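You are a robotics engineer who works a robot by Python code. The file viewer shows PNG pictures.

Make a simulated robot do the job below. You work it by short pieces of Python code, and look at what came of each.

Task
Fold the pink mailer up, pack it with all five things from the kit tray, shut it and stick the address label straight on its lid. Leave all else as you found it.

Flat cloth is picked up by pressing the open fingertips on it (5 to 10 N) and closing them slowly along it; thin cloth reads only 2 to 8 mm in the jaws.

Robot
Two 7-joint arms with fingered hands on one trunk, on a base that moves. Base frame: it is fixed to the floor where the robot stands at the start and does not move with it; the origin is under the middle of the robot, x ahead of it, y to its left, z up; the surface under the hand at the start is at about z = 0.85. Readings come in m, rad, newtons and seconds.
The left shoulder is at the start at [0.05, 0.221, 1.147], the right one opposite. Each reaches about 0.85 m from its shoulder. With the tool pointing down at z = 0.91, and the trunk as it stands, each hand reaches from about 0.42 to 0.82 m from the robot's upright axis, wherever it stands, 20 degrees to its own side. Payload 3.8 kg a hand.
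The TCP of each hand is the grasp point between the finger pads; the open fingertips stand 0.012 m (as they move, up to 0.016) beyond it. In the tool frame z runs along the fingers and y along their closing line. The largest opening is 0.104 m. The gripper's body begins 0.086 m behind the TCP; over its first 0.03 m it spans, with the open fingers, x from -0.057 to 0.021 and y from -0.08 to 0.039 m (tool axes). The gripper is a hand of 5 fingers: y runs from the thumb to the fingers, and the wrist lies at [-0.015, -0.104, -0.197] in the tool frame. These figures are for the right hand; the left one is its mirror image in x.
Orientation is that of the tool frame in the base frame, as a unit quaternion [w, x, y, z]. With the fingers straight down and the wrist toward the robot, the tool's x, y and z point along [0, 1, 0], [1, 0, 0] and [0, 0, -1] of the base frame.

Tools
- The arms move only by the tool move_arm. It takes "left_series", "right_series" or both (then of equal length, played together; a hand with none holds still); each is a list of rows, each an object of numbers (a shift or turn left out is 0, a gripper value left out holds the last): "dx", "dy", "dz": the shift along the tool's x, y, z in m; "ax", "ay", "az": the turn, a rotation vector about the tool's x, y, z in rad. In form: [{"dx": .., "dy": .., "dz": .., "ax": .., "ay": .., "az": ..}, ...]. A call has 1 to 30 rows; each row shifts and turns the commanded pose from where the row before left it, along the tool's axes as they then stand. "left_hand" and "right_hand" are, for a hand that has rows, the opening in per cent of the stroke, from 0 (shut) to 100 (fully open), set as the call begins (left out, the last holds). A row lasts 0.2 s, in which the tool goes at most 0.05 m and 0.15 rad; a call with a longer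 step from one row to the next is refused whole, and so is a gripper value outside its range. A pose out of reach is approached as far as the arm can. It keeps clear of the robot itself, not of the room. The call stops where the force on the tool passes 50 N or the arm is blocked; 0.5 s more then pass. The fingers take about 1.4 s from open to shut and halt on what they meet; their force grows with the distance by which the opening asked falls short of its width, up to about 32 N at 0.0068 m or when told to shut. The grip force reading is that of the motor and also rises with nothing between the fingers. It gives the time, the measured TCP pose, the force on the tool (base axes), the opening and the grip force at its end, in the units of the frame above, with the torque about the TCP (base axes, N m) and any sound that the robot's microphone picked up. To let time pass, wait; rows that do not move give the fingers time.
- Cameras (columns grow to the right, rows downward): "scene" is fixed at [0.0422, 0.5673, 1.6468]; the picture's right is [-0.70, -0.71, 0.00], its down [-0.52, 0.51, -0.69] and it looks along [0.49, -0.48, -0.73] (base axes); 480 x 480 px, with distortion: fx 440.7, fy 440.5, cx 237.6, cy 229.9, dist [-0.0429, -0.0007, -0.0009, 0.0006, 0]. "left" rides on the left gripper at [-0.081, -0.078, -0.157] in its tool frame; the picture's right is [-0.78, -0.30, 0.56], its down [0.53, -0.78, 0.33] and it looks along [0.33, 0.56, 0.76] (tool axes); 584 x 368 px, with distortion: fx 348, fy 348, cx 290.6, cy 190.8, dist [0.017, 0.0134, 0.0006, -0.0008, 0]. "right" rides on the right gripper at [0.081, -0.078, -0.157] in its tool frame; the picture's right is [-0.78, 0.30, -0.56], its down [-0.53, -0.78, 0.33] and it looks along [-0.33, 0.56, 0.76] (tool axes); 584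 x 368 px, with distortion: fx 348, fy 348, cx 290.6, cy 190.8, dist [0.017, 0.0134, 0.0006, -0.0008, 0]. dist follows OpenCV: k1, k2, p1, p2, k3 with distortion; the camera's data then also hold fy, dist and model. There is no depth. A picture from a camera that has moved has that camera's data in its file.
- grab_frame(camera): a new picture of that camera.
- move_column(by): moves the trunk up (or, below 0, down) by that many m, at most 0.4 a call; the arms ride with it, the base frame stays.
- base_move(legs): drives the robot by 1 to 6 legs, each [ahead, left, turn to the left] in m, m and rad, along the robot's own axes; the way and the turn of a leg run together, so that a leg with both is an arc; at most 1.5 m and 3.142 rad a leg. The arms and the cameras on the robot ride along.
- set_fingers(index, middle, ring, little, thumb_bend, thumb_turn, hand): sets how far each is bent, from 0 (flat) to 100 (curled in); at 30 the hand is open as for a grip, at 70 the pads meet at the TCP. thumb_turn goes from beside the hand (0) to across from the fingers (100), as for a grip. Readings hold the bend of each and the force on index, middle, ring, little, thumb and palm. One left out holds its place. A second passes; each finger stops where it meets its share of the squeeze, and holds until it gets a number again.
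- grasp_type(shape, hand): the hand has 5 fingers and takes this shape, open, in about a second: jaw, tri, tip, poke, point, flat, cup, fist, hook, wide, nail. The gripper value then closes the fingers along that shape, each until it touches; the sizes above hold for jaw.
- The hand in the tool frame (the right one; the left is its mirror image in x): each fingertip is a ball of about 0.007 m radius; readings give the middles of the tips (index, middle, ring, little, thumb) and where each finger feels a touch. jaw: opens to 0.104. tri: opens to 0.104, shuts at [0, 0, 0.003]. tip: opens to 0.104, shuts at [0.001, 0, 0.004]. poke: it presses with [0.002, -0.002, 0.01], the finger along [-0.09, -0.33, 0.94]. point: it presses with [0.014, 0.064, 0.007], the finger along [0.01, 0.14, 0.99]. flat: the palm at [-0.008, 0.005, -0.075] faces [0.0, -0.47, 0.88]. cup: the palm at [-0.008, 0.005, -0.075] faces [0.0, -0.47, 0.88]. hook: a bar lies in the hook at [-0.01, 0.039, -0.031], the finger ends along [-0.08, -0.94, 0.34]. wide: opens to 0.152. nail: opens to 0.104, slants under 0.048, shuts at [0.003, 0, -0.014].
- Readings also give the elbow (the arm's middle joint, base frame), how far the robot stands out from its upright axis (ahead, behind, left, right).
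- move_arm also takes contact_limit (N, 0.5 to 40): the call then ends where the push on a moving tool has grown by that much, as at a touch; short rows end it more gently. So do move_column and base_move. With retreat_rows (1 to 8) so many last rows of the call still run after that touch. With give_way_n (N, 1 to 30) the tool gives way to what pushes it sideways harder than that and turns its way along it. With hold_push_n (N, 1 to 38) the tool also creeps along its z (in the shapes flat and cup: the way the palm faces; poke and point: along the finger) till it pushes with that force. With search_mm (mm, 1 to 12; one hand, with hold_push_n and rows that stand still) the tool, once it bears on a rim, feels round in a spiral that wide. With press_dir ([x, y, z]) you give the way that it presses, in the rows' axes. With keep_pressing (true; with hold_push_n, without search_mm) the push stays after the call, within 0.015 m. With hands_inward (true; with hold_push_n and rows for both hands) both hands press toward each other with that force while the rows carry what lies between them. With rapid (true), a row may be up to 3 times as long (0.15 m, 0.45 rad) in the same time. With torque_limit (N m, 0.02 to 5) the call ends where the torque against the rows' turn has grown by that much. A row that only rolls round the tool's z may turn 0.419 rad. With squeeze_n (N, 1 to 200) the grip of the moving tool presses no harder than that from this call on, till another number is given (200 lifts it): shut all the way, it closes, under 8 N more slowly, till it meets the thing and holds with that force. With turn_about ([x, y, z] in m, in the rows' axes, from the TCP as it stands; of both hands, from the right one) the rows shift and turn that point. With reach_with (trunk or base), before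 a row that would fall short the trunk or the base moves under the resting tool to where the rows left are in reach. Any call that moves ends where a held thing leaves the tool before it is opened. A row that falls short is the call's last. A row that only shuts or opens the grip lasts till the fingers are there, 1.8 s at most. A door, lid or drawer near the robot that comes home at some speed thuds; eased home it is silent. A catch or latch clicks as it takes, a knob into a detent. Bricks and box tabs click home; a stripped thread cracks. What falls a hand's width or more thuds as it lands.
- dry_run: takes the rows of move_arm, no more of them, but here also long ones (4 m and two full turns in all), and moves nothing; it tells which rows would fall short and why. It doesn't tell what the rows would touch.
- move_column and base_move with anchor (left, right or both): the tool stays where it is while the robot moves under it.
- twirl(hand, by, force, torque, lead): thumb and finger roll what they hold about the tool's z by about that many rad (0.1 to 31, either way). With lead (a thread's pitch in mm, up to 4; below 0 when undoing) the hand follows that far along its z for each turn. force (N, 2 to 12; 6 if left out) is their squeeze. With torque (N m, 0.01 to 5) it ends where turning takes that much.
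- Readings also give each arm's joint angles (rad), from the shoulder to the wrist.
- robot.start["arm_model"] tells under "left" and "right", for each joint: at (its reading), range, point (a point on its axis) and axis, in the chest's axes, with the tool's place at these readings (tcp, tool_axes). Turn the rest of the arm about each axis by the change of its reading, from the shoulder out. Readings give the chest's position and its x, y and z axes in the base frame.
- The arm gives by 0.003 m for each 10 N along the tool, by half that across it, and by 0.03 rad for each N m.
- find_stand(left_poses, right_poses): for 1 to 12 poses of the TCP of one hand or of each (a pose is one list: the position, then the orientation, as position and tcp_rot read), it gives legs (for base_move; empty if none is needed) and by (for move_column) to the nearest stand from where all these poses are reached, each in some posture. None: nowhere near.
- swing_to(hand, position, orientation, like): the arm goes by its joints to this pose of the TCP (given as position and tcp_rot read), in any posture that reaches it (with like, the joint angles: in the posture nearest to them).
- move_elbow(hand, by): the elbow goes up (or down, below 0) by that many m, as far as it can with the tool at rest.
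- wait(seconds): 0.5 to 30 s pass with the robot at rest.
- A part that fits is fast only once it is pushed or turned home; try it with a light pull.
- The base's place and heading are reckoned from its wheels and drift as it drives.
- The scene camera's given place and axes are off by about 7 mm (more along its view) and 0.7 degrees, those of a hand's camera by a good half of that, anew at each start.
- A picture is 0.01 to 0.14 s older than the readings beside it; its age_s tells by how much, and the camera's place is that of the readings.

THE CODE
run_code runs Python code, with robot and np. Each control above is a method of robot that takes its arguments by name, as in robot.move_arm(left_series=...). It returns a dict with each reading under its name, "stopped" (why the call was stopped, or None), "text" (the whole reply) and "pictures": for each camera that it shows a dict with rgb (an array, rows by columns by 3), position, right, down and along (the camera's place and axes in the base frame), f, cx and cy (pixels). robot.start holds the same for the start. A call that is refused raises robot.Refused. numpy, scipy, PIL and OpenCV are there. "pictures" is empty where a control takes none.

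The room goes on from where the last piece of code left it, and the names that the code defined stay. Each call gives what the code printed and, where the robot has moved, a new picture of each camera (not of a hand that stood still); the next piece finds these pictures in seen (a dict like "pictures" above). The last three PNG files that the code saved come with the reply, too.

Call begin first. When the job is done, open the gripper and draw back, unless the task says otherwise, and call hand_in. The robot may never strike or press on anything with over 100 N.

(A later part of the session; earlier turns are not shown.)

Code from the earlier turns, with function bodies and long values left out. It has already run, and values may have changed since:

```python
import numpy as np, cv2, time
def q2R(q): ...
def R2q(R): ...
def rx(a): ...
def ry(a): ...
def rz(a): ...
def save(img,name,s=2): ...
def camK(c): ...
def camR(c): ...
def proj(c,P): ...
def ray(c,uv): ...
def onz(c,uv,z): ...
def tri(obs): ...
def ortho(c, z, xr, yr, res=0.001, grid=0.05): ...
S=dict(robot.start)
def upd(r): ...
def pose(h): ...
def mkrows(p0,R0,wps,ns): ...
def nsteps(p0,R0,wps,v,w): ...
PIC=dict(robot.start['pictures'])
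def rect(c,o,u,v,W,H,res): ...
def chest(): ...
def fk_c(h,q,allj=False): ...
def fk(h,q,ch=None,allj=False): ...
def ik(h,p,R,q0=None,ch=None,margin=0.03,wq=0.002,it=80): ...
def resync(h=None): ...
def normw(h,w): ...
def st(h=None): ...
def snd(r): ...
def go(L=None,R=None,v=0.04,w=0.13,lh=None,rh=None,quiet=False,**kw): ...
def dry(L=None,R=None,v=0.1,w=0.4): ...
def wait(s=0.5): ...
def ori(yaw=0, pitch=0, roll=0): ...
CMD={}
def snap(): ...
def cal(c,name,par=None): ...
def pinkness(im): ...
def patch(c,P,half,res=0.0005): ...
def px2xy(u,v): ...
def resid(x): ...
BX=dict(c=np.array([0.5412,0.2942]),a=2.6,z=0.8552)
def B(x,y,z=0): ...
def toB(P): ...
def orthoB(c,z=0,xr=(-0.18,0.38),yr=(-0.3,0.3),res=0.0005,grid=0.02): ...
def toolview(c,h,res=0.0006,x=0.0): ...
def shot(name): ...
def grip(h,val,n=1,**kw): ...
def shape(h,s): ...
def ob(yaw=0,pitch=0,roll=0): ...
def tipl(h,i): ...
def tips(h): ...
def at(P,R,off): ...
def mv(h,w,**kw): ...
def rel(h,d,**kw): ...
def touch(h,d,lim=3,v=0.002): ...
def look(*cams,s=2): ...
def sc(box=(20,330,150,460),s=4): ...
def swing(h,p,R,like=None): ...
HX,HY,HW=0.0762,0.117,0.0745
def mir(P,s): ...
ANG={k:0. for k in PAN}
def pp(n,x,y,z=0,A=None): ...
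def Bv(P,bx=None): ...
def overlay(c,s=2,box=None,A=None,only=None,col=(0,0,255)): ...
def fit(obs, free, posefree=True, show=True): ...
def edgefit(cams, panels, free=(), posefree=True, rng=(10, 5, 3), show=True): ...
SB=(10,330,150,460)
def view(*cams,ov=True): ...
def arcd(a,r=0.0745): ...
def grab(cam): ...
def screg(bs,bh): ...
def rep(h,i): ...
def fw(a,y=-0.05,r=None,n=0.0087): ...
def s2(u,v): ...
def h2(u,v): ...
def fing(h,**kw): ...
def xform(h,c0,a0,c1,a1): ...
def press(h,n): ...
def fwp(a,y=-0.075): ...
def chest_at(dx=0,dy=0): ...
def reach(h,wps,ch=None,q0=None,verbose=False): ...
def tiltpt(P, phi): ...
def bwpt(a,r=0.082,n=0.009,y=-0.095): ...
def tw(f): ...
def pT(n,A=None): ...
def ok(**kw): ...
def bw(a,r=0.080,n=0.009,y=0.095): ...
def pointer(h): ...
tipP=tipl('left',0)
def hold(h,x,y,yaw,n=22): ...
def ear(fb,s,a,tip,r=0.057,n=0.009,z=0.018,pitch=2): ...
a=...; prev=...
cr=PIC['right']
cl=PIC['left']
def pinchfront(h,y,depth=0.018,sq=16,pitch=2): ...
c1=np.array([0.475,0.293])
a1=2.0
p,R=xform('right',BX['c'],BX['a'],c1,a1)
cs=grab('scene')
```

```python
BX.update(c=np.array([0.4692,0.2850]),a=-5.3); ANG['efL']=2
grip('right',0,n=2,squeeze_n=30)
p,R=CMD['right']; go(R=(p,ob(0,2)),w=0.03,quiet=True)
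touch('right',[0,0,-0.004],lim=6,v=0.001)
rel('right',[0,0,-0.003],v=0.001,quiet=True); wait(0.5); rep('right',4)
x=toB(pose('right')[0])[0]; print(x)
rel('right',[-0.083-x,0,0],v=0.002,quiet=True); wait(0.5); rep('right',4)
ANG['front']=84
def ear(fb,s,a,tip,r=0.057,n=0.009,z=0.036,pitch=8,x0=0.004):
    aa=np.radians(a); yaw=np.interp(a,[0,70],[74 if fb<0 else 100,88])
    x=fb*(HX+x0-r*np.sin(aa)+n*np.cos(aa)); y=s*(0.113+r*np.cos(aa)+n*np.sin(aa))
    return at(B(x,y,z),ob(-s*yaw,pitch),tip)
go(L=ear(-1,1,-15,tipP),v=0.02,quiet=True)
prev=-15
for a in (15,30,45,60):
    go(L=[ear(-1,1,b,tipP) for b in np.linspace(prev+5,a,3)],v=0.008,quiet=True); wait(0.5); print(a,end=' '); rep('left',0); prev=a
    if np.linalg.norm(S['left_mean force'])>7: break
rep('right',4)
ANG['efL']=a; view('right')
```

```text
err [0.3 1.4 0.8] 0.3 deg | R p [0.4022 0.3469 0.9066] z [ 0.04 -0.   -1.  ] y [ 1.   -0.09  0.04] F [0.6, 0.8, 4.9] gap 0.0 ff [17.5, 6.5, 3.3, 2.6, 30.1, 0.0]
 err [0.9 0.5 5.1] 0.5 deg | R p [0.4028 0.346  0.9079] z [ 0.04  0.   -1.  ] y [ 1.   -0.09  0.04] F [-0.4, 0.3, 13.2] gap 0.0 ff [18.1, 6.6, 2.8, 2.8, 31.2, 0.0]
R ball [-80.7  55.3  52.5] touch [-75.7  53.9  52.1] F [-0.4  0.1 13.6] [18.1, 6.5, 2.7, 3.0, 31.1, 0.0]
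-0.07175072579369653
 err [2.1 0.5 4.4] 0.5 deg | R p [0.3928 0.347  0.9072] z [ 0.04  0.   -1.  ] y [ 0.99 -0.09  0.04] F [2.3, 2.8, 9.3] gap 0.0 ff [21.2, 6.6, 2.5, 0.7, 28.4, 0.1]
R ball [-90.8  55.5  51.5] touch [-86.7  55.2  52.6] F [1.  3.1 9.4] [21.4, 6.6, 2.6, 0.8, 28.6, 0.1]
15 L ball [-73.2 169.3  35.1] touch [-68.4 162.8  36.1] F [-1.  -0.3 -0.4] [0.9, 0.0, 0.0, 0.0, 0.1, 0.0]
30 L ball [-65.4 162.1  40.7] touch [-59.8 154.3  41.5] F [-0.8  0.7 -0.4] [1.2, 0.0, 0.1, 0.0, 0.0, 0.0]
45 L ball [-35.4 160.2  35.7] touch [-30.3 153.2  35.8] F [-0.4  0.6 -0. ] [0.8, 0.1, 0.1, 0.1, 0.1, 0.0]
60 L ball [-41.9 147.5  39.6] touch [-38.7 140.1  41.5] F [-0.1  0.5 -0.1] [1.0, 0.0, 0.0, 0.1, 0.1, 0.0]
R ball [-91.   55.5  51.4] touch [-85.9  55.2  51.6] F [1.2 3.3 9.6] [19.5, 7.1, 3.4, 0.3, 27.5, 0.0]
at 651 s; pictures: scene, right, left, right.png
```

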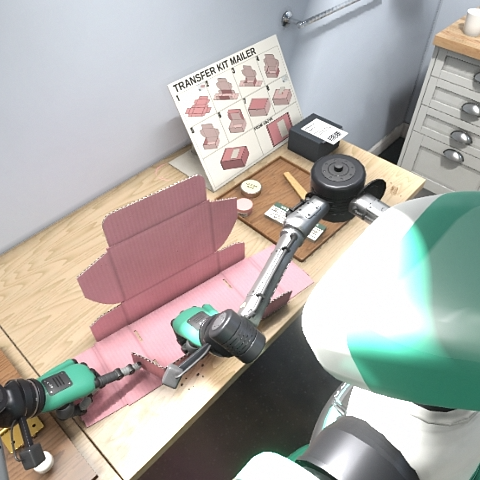

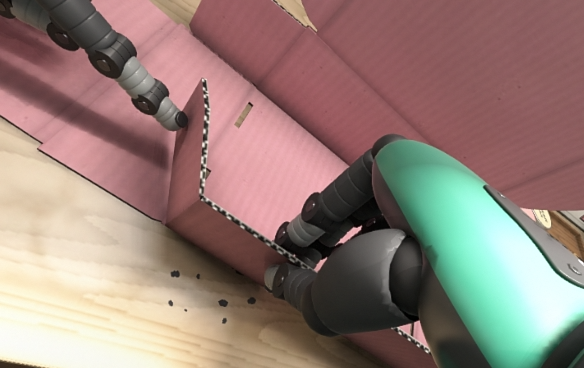

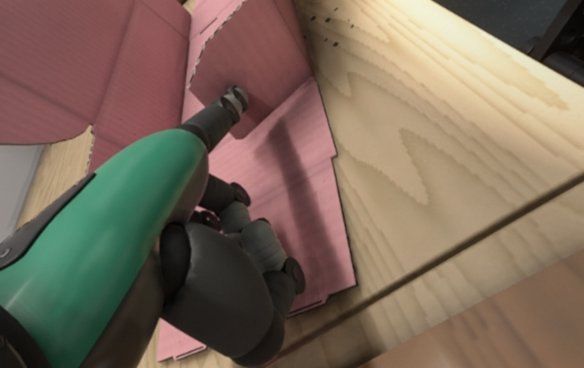

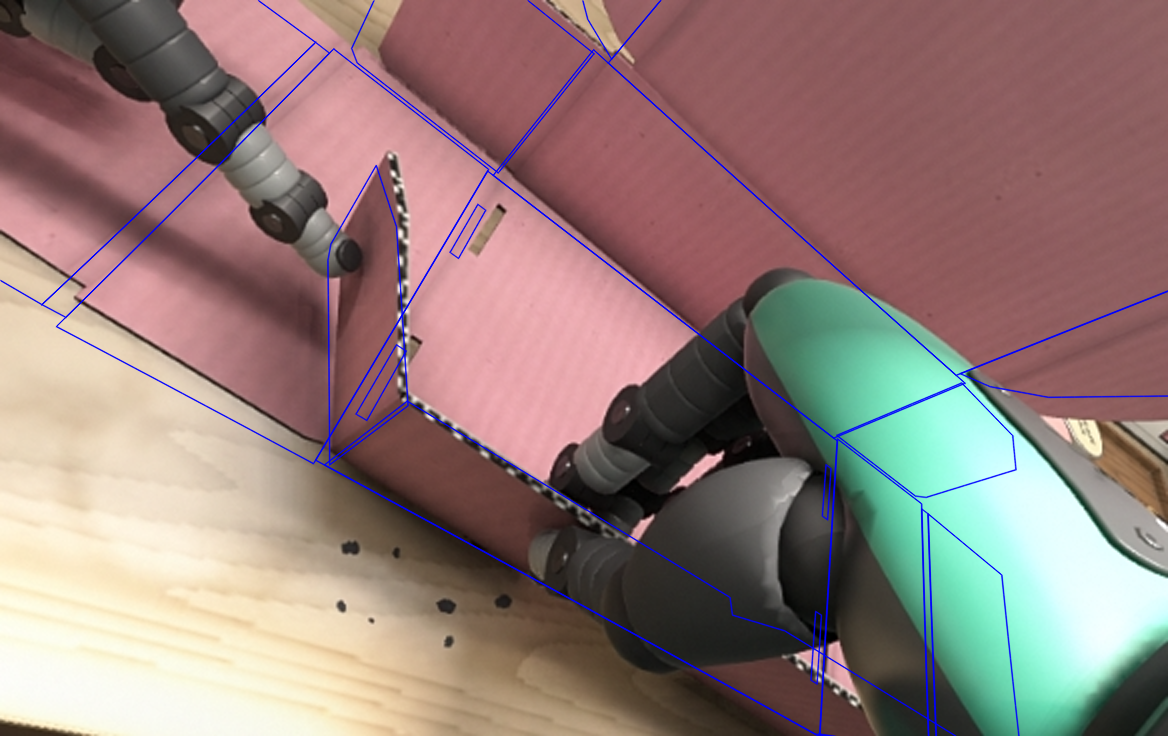

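```python
import inspect
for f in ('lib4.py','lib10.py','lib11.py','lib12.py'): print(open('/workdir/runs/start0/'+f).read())
print(BX,ANG); st()
V=view('scene','left','right')
```

```text
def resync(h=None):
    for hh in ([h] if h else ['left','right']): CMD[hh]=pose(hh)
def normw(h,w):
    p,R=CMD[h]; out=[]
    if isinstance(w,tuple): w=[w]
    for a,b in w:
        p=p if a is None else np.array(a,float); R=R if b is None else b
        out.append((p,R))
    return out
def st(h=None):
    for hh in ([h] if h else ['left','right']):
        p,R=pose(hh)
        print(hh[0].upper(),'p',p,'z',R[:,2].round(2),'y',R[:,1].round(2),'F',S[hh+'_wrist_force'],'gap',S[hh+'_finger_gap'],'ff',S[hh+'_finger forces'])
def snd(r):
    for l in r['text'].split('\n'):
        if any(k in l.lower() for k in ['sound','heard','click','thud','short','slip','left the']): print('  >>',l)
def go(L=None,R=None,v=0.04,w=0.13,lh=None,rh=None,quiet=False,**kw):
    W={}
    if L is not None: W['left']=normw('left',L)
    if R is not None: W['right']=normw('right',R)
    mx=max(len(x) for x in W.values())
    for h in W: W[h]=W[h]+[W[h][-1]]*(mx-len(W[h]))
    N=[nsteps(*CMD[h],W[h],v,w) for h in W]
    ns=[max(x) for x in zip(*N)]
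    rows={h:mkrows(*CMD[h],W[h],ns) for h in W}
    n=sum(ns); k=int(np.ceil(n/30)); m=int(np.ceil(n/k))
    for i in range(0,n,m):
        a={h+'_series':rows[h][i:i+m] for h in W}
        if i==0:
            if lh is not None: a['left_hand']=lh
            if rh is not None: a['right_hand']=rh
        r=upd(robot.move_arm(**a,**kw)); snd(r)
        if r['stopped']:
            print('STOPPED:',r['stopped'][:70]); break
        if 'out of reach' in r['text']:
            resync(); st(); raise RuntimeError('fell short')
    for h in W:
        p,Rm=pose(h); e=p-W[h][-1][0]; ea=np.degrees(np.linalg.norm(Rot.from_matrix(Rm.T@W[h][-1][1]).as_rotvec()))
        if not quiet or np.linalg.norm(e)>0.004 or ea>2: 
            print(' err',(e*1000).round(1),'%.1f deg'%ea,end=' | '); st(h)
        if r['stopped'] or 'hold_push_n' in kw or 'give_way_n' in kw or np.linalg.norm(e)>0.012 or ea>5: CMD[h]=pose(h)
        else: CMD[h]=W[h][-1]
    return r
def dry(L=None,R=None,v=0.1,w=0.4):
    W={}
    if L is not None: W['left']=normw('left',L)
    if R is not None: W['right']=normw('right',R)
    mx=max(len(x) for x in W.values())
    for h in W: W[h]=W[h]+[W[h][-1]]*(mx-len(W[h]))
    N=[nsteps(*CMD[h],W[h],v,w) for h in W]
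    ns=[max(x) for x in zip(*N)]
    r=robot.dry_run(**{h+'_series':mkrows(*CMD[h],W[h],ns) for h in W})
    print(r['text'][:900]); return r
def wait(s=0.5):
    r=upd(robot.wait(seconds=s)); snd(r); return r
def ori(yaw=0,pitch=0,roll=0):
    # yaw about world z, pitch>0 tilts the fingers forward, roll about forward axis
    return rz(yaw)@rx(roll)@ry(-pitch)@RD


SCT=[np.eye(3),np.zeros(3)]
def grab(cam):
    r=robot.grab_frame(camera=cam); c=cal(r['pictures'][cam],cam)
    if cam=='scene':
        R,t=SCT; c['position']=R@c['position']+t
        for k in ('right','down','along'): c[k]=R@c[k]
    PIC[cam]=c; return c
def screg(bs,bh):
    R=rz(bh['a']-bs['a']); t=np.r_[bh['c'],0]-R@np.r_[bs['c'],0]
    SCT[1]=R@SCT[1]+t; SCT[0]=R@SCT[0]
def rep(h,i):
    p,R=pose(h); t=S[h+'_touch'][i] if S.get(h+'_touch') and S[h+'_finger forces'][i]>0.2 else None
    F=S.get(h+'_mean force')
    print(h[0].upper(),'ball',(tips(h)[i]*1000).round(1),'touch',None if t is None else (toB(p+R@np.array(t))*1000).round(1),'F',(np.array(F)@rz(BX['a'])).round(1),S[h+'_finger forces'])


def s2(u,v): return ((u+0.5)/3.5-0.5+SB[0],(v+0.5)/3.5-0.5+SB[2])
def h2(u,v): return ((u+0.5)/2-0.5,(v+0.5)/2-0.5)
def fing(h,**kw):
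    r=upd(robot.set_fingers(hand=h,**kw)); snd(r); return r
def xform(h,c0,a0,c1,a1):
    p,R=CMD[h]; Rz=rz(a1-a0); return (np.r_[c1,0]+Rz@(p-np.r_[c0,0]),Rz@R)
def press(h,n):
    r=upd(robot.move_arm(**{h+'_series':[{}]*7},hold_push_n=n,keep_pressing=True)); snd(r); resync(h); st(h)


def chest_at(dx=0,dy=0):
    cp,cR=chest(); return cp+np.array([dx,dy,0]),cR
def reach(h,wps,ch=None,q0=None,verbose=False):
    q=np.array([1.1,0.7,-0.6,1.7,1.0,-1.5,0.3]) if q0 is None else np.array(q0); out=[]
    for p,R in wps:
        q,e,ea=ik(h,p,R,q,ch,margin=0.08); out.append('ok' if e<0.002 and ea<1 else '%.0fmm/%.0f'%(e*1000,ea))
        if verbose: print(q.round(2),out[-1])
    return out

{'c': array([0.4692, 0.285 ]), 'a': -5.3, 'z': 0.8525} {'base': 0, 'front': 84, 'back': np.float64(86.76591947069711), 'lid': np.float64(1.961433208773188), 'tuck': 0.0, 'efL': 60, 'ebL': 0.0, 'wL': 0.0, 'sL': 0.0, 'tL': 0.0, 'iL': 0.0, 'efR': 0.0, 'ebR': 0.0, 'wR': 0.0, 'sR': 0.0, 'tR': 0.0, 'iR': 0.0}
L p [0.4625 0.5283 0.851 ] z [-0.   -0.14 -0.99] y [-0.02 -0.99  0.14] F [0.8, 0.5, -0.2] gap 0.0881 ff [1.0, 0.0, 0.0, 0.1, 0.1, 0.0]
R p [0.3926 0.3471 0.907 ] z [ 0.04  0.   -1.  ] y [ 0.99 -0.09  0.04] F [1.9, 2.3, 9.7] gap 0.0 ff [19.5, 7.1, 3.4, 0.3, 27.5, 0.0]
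at 651 s; pictures: scene.png, left.png, right.png
```

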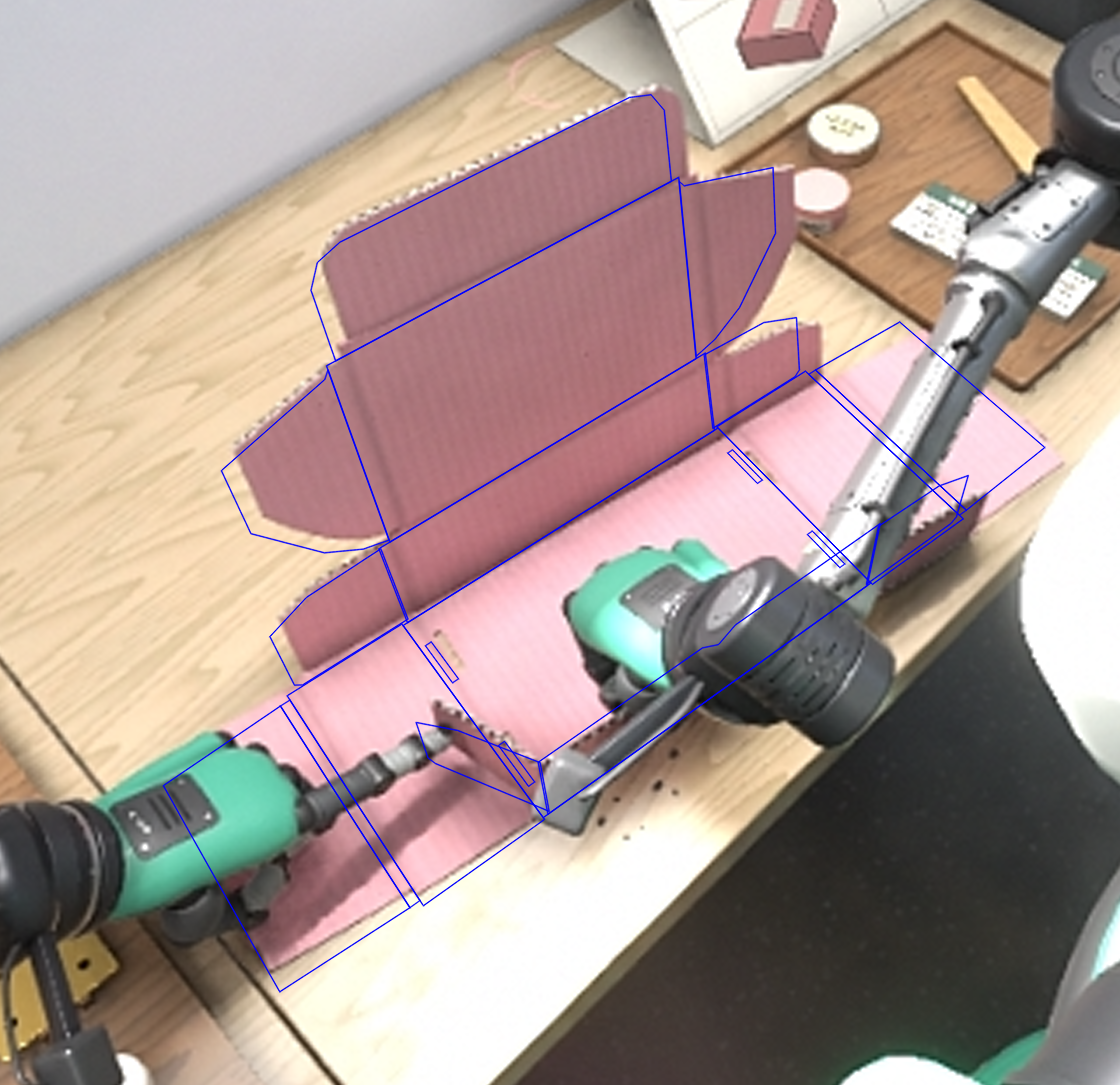

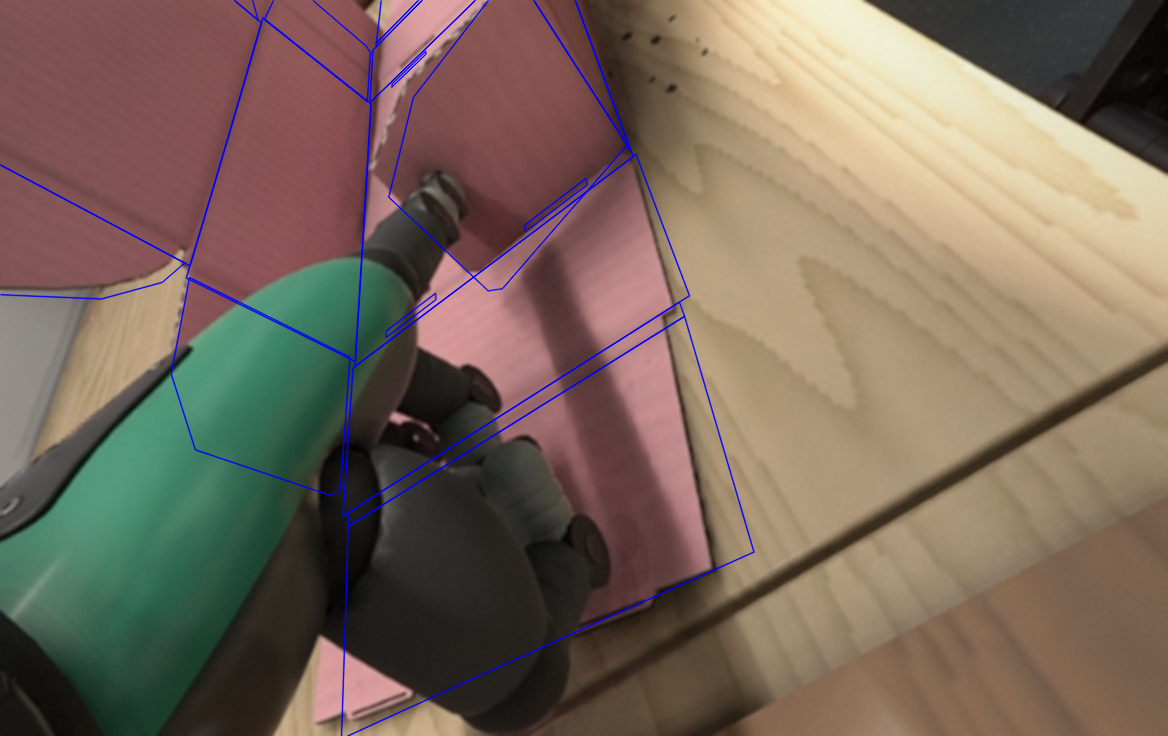

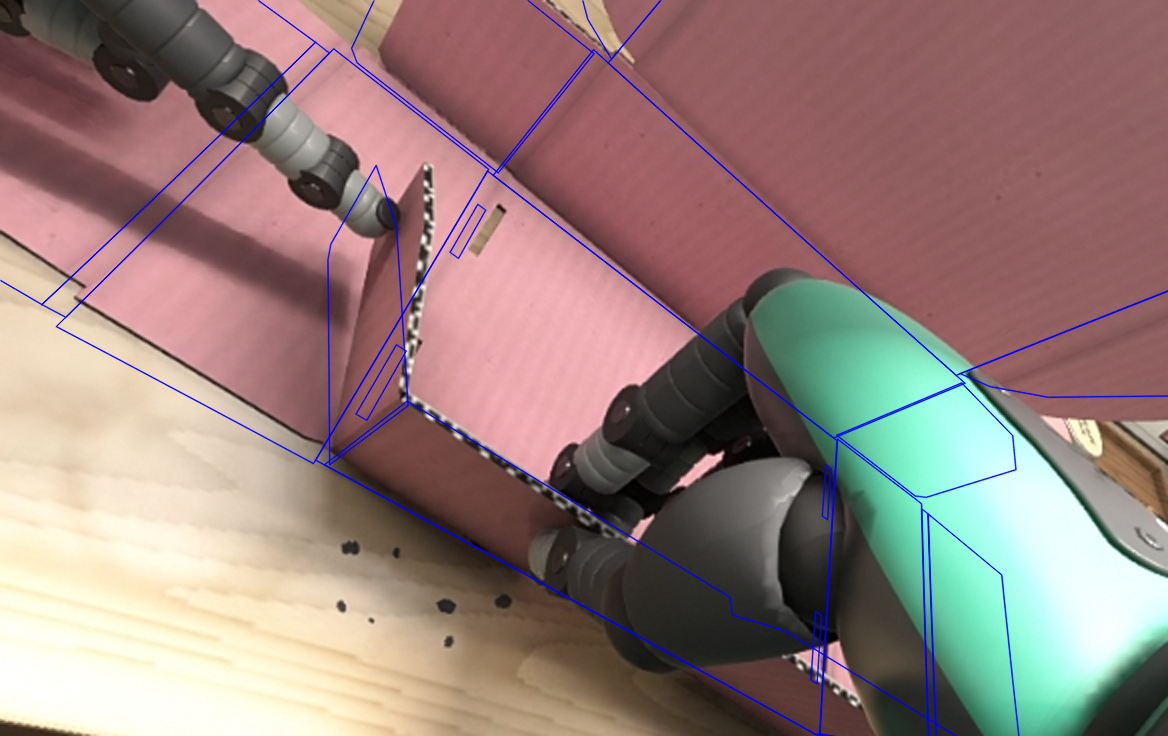

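```python
cs,cl,cr=V['scene'],V['left'],V['right']
fit([(cs,'iL',-.0705,.271,*s2(270,971)),(cs,'iR',-.0705,-.271,*s2(1063,463)),(cs,'base',.0405,.1115,*s2(448,650)),(cs,'base',.0405,-.1115,*s2(760,465)),
(cr,'base',.0405,.1115,*h2(487,230)),(cr,'sL',-.0775,.192,*h2(75,298)),(cl,'iL',-.0705,.271,*h2(714,568)),(cl,'sL',-.0775,.192,*h2(676,306)),
(cr,'efL',-.132,.186,*h2(428,165)),(cs,'efL',-.132,.186,*s2(437,703)),(cr,'front',-.151,.114,*h2(408,398))],['efL','front'])
rep('left',0); print(tips('right')*1000)
```

```text
BX {'c': array([0.4676, 0.2819]), 'a': np.float64(-7.863053671264154), 'z': 0.8525} {'efL': np.float64(67.8), 'front': np.float64(81.7)} res [0.7 1.4 0.9 1.3 2.9 4.4 1.4 4.2 3.2 3.2 1.2]
L ball [-47.4 148.8  39.6] touch [-43.8 141.5  41.5] F [-0.1  0.5 -0.2] [1.0, 0.0, 0.0, 0.1, 0.1, 0.0]
[[-80.3822  60.89    51.1607]
 [-79.3186  44.6172  51.7982]
 [-79.7105  27.1697  54.8691]
 [-81.9507  12.4081  65.7872]
 [-92.2516  54.6778  51.4217]]
at 651 s; pictures: none, as the robot has not moved
```

```python
for a in (80,95,108,118,124):
    ok(L=[ear(-1,1,a,tipP)])
    r=go(L=[ear(-1,1,b,tipP) for b in np.linspace(max(prev,68),a,4)[1:]],v=0.008,quiet=True,contact_limit=5); prev=a
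    wait(0.5); print(a,end=' '); rep('left',0)
    if r['stopped']: break
ANG['efL']=prev
V=view('scene','left','right')
```

```text
80 L ball [-13.4 134.8  32.2] touch [-10.8 127.2  32.9] F [-0.2  0.8 -0.1] [0.6, 0.0, 0.0, 0.0, 0.0, 0.1]
95 L ball [-33.1 113.1  43.8] touch [-38.8 104.9  45.1] F [0.3 0.8 0.3] [0.8, 0.1, 0.0, 0.0, 0.0, 0.0]
108 L ball [-14.7 109.9  27.1] touch [-18.3 101.4  24.5] F [0.5 0.1 0.2] [0.6, 0.1, 0.0, 0.0, 0.0, 0.1]
118 L ball [-22.4  93.8  36.2] touch [-27.2  85.   37.6] F [ 0.4  0.7 -0.2] [0.6, 0.1, 0.0, 0.0, 0.1, 0.0]
124 L ball [-33.8  81.8  50.4] touch [-38.5  74.6  53.4] F [0.5 0.  0.2] [0.9, 0.0, 0.1, 0.0, 0.0, 0.0]
at 663 s; pictures: scene, left, scene.png, left.png, right.png
```

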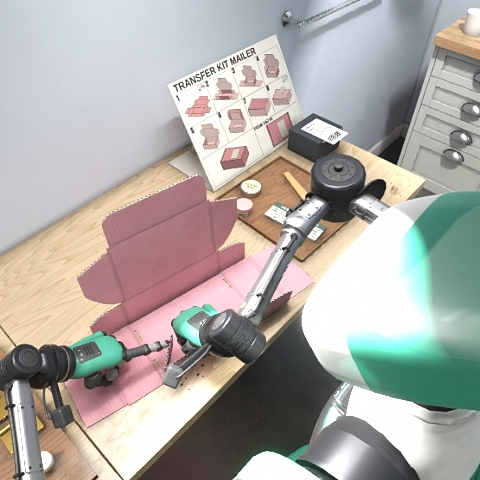

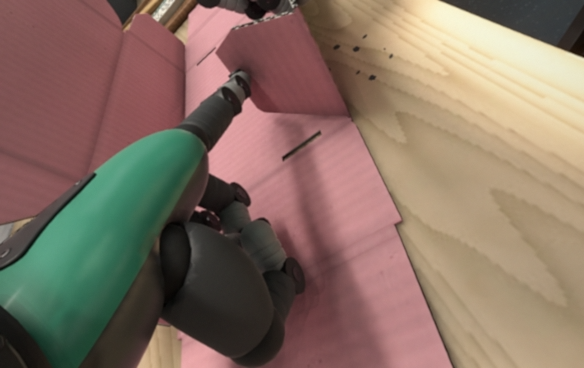

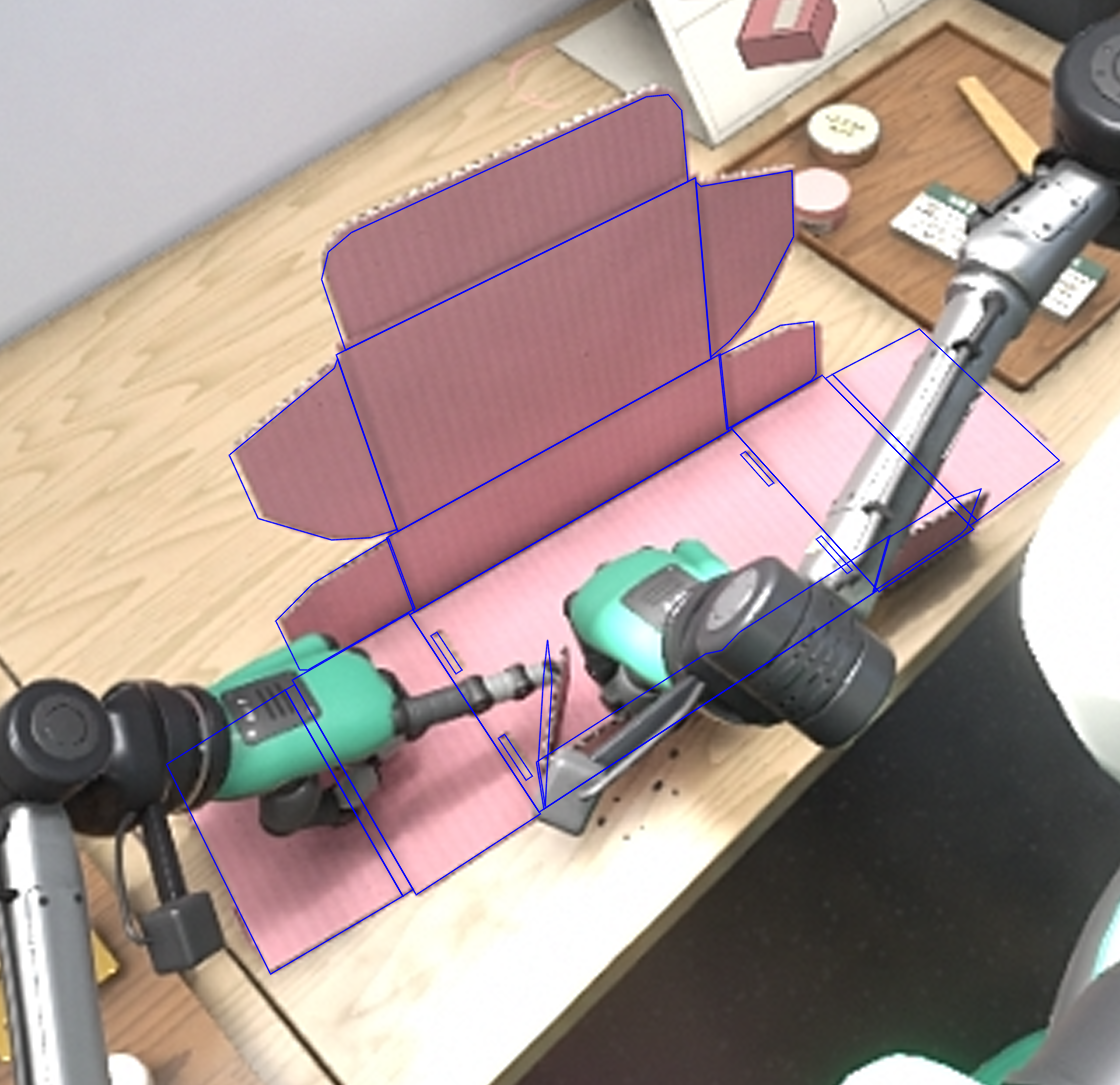

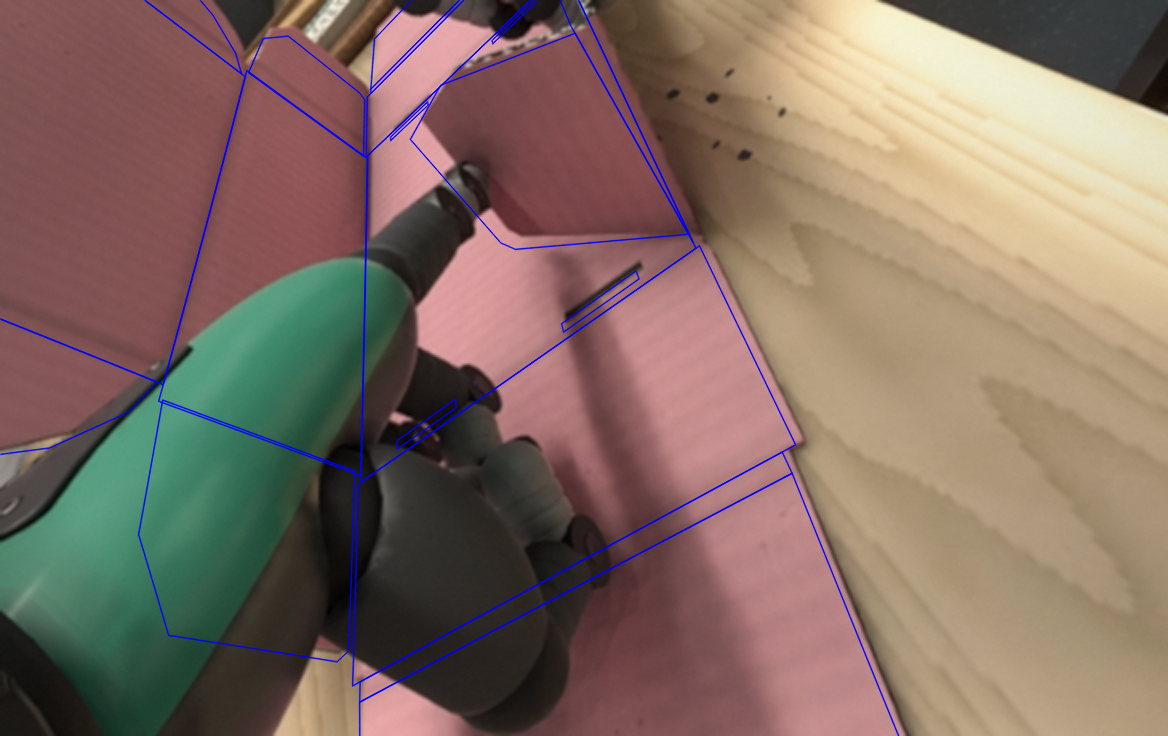

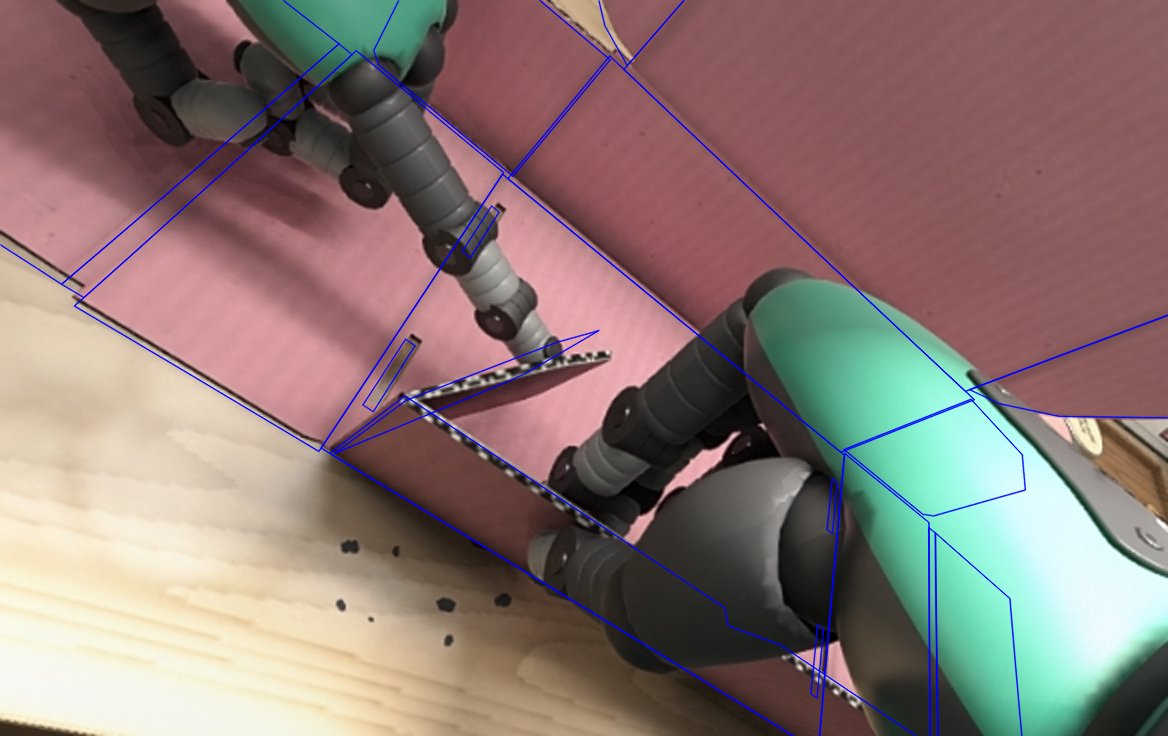

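```python
fit([(V['right'],'efL',-.132,.186,*h2(610,355)),(V['right'],'front',-.151,.114,*h2(408,398))],['efL','front'],posefree=False)
go(L=[ear(-1,1,b,tipP) for b in (110,95,80,65,50)],v=0.015,quiet=True)
ANG['efL']=90
V=view('scene','right')
```

```text
BX {'c': array([0.4676, 0.2819]), 'a': np.float64(-7.863053671264154), 'z': 0.8525} {'efL': np.float64(130.6), 'front': np.float64(81.6)} res [0.7 2.2]
at 665 s; pictures: scene, left, scene.png, right.png
```

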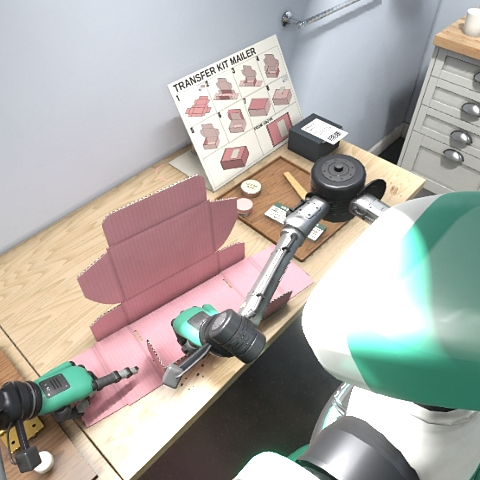

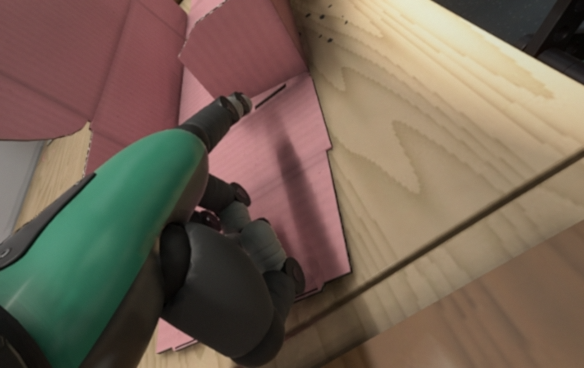

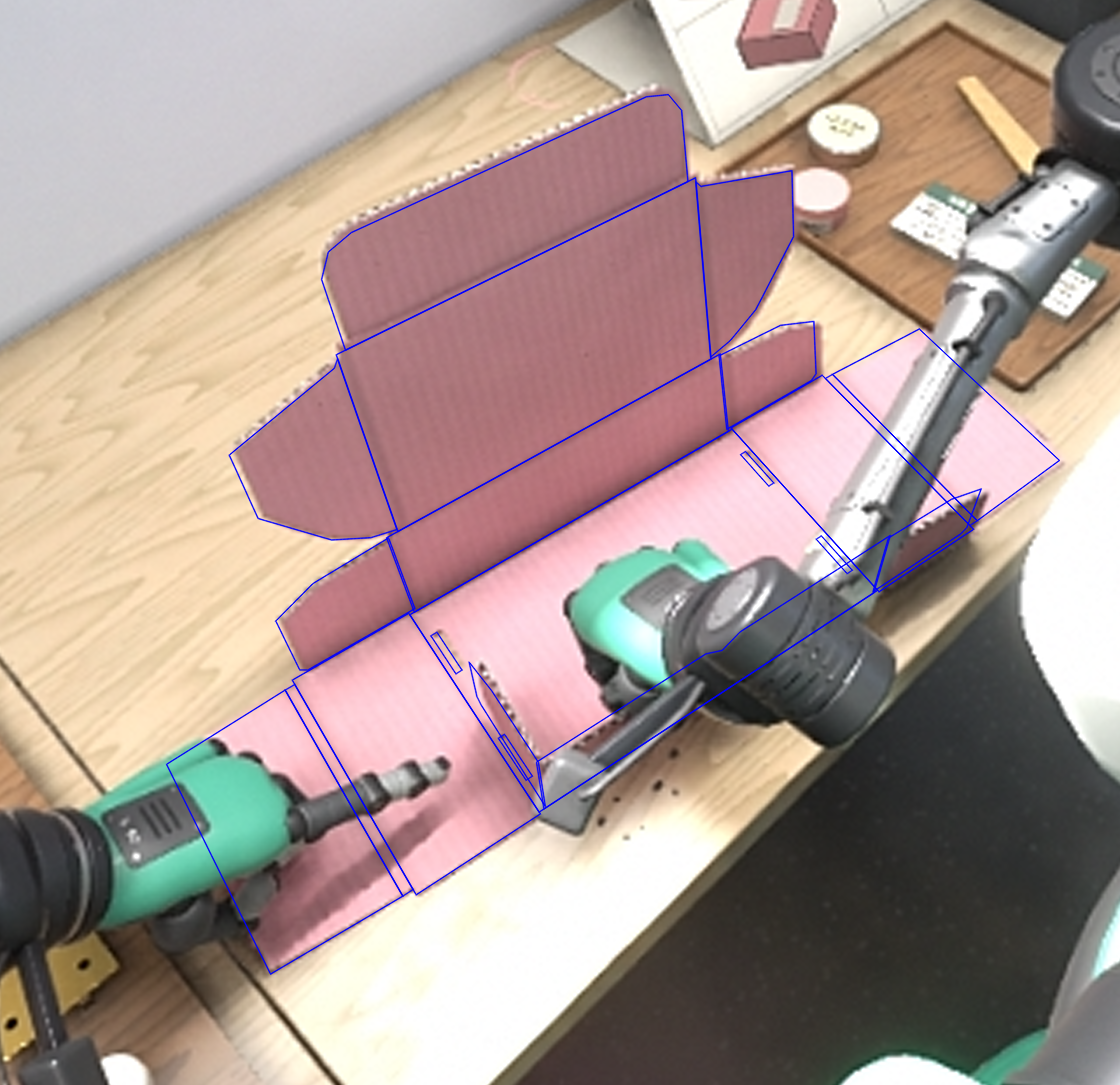

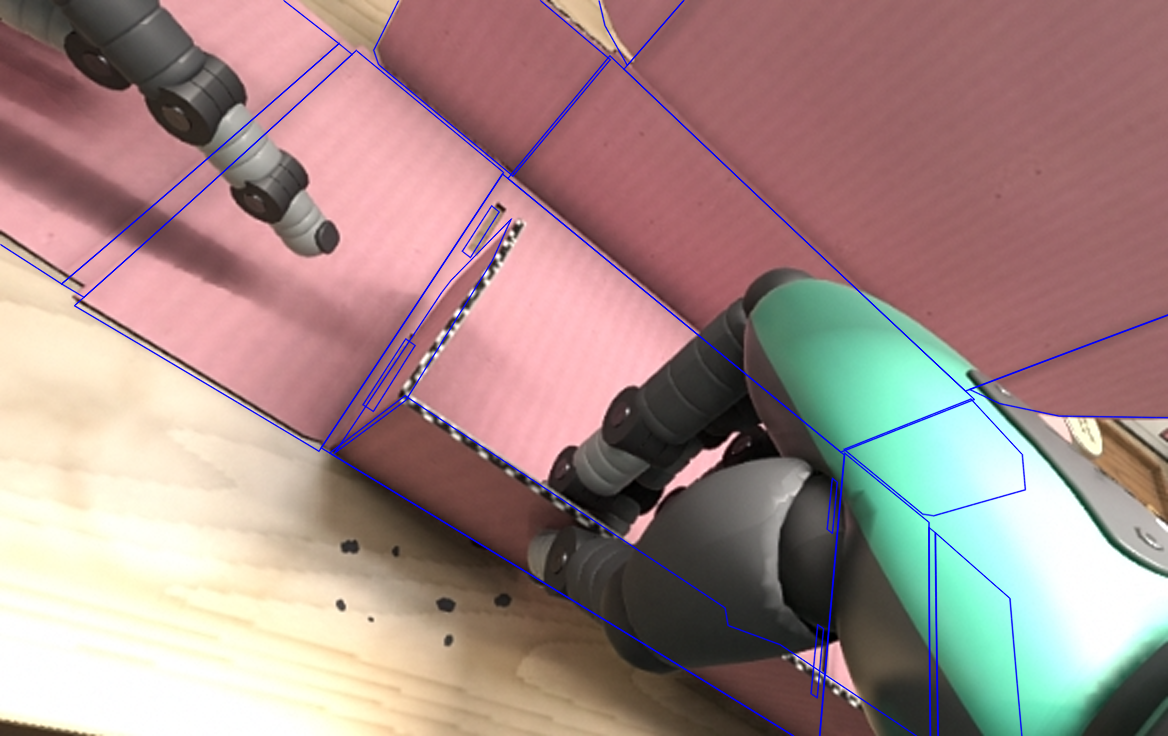

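```python
ANG['efL']=92
def ear(fb,s,a,tip,r=0.057,n=0.009,z=0.036,pitch=8,x0=0.004,yaws=None):
    aa=np.radians(a)
    yaw=np.interp(a,[0,70],[74,88]) if fb<0 else np.interp(a,[0,60,125],yaws or [95,88,76])
    x=fb*(HX+x0-r*np.sin(aa)+n*np.cos(aa)); y=s*(0.113+r*np.cos(aa)+n*np.sin(aa))
    return at(B(x,y,z),ob(-s*yaw,pitch),tip)
print(toB(CMD['right'][0]),toB(pose('right')[0]))
rel('right',[0.003,0,0.003],v=0.003); resync('right'); st('right')
grip('right',30,n=4,squeeze_n=200); st('right')
rel('right',[0,0,0.05],v=0.02)
P0=ear(1,1,-10,tipP,x0=0.008)
Pout=(P0[0]+rz(BX['a'])@[0,0.045,0.0],P0[1])
Pmid=(CMD['left'][0]+rz(BX['a'])@[0,0.065,0.0],CMD['left'][1])
try: ok(L=[Pmid,Pout,P0,ear(1,1,30,tipP),ear(1,1,80,tipP),ear(1,1,120,tipP)]); print('ok')
except Exception as e: print(e)
V=view('scene','right')
```

```text
[-0.0851  0.0535  0.0503] [-0.0834  0.0539  0.0543]
 err [-0.3  0.5  1.3] 0.3 deg | R p [0.3933 0.3466 0.9071] z [ 0.04 -0.   -1.  ] y [ 1.   -0.09  0.04] F [0.5, 1.9, 3.4] gap 0.0 ff [20.0, 5.5, 2.7, 0.6, 27.9, 0.1]
R p [0.3933 0.3466 0.9071] z [ 0.04 -0.   -1.  ] y [ 1.   -0.09  0.04] F [0.5, 1.9, 3.4] gap 0.0 ff [20.0, 5.5, 2.7, 0.6, 27.9, 0.1]
R p [0.3946 0.3448 0.9058] z [ 0.03 -0.   -1.  ] y [ 1.   -0.09  0.03] F [0.7, 0.4, -0.6] gap 0.0306 ff [0.0, 0.0, 0.0, 0.1, 0.0, 0.0]
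 err [-0.4 -0.9 -1.1] 0.3 deg | R p [0.3929 0.3457 0.956 ] z [ 0.03 -0.   -1.  ] y [ 1.   -0.09  0.03] F [0.1, 0.8, 0.3] gap 0.0306 ff [0.0, 0.0, 0.0, 0.0, 0.0, 0.0]
left hand would fall short: row 3, 4 (row 3: the arm is stretched; short by 0.046 m and 0.052 rad; another posture of the arm reaches the last pose; with reach_with the robot looks for a place from which the rows are in reach)
left fingertips at the last pose, as now bent (base frame): [[0.508, 0.368, 0.889], [0.519, 0.472, 0.897], [0.535, 0.478, 0.904], [0.547, 0.482, 0.911], [0.505, 0.47, 0.891]
at 669 s; pictures: scene, right, scene.png, right.png
```

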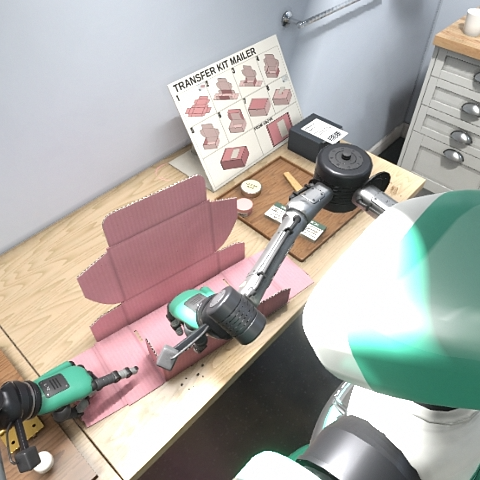

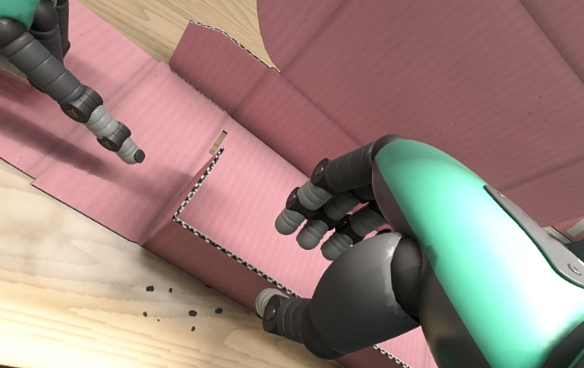

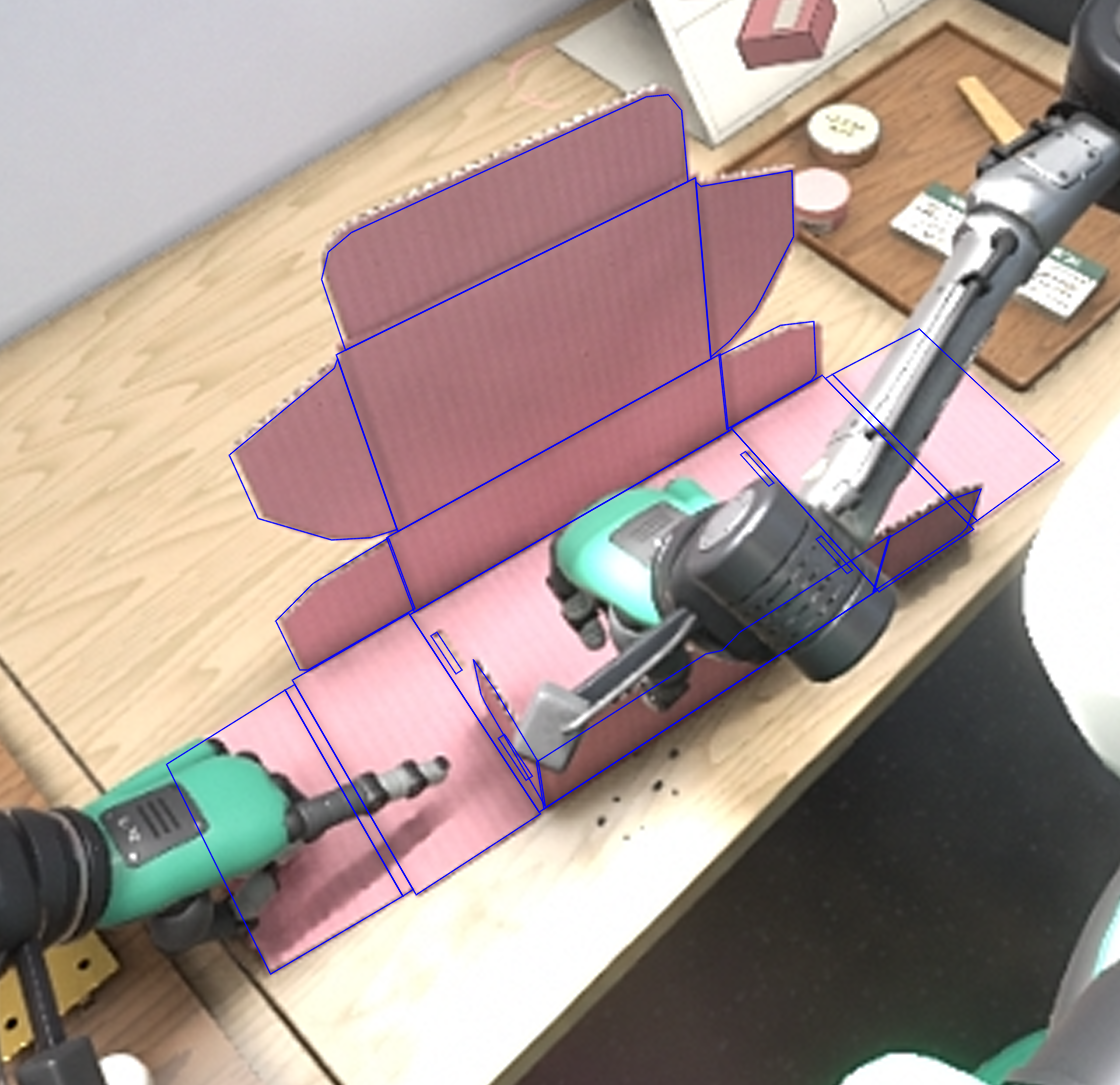

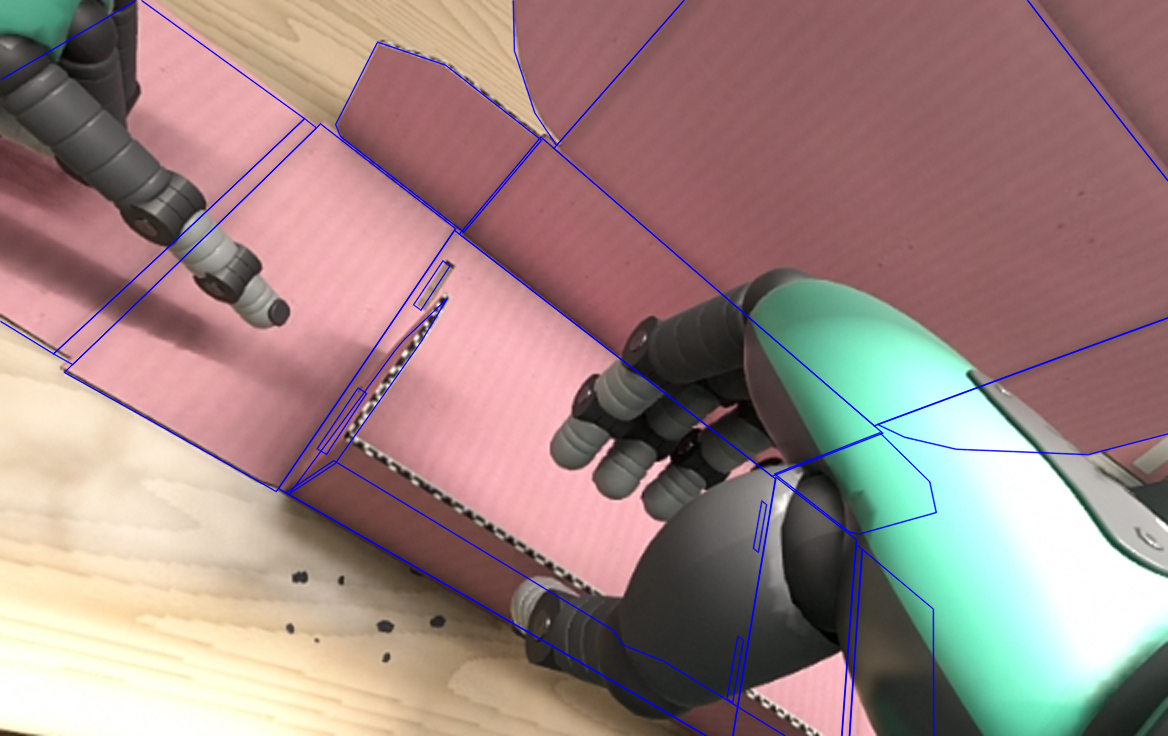

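```python
fit([(V['right'],'efL',-.132,.186,*h2(446,298)),(V['right'],'front',-.151,.114,*h2(350,437))],['efL','front'],posefree=False)
print({k:S[k] for k in S if 'stand' in k or 'base' in k or 'out' in k or 'chest' in k})
for y0 in (90,82,76,70):
    yy=[y0,y0,76]
    P0=ear(1,1,-8,tipP,x0=0.008,r=0.061,yaws=yy)
    Pout=(P0[0]+rz(BX['a'])@[0,0.028,0.0],P0[1])
    print(y0,reach('left',[Pout,P0,ear(1,1,30,tipP,yaws=yy)],q0=S['left_joint angles']),[reach('left',[Pout,P0],ch=chest_at(dx,dy),q0=S['left_joint angles']) for dx,dy in ((0.03,0),(0.05,0),(0.02,0.05))])
```

```text
BX {'c': array([0.4676, 0.2819]), 'a': np.float64(-7.863053671264154), 'z': 0.8525} {'efL': np.float64(92.6), 'front': np.float64(87.7)} res [1.1 0.6]
{'stands out': [0.541, 0.351, 0.522, 0.33], 'chest position': [0.012, 0.2782, 1.15], 'chest axes': [[0.9893, 0.0296, -0.1431], [-0.0299, 0.9996, -0.0001], [0.143, 0.0043, 0.9897]], "right joints allow a turn about the tool's z of": [1.745, -4.538], "left joints allow a turn about the tool's z of": [1.92, -3.84], 'left hand out of reach, approached as far as the arm can': 'row 9 (row 9: the arm is stretched; short by 0.006 m and 0.0 rad)'}
90 ['18mm/1', '10mm/2', 'ok'] [['ok', 'ok'], ['ok', 'ok'], ['ok', 'ok']]
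82 ['ok', 'ok', 'ok'] [['ok', 'ok'], ['ok', 'ok'], ['ok', 'ok']]
76 ['ok', 'ok', 'ok'] [['ok', 'ok'], ['ok', 'ok'], ['ok', 'ok']]
70 ['ok', 'ok', 'ok'] [['ok', 'ok'], ['ok', 'ok'], ['ok', 'ok']]
at 669 s; pictures: none, as the robot has not moved
```

```python
mv('right',[(B(-0.06,0.03,0.115),ob(0,1)),(B(-0.002,0.02,0.115),ob(0,0))],quiet=True)
grip('right',100,n=3)
mv('right',(B(-0.002,0.02,0.06),None),v=0.015,quiet=True,contact_limit=3)
mv('right',(B(0.003,0.02,0.022),None),v=0.008,quiet=True,contact_limit=3)
touch('right',[0,0,-0.02],lim=3); st('right'); print(tips('right')*1000)
V=view('scene','right','left')
```

```text
STOPPED: stopped in row 7 (right hand): the force on the tool changed by as muc
 err [-0.5 -0.4 10.3] 0.3 deg | R p [0.4728 0.3009 0.8648] z [ 0. -0. -1.] y [ 0.99 -0.14  0.  ] F [-1.0, -0.4, 2.5] gap 0.1022 ff [0.0, 2.6, 0.0, 0.1, 0.0, 0.0]
R p [0.4728 0.3009 0.8648] z [ 0. -0. -1.] y [ 0.99 -0.14  0.  ] F [-1.0, -0.4, 2.5] gap 0.1022 ff [0.0, 2.6, 0.0, 0.1, 0.0, 0.0]
[[ 60.8409  26.5716   9.0698]
 [ 61.4898   8.0653   8.0475]
 [ 61.6335  -9.0173  12.4184]
 [ 59.958  -23.9331  31.6775]
 [-57.4829  19.5175  10.7984]]
at 679 s; pictures: scene, right, scene.png, right.png, left.png
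```

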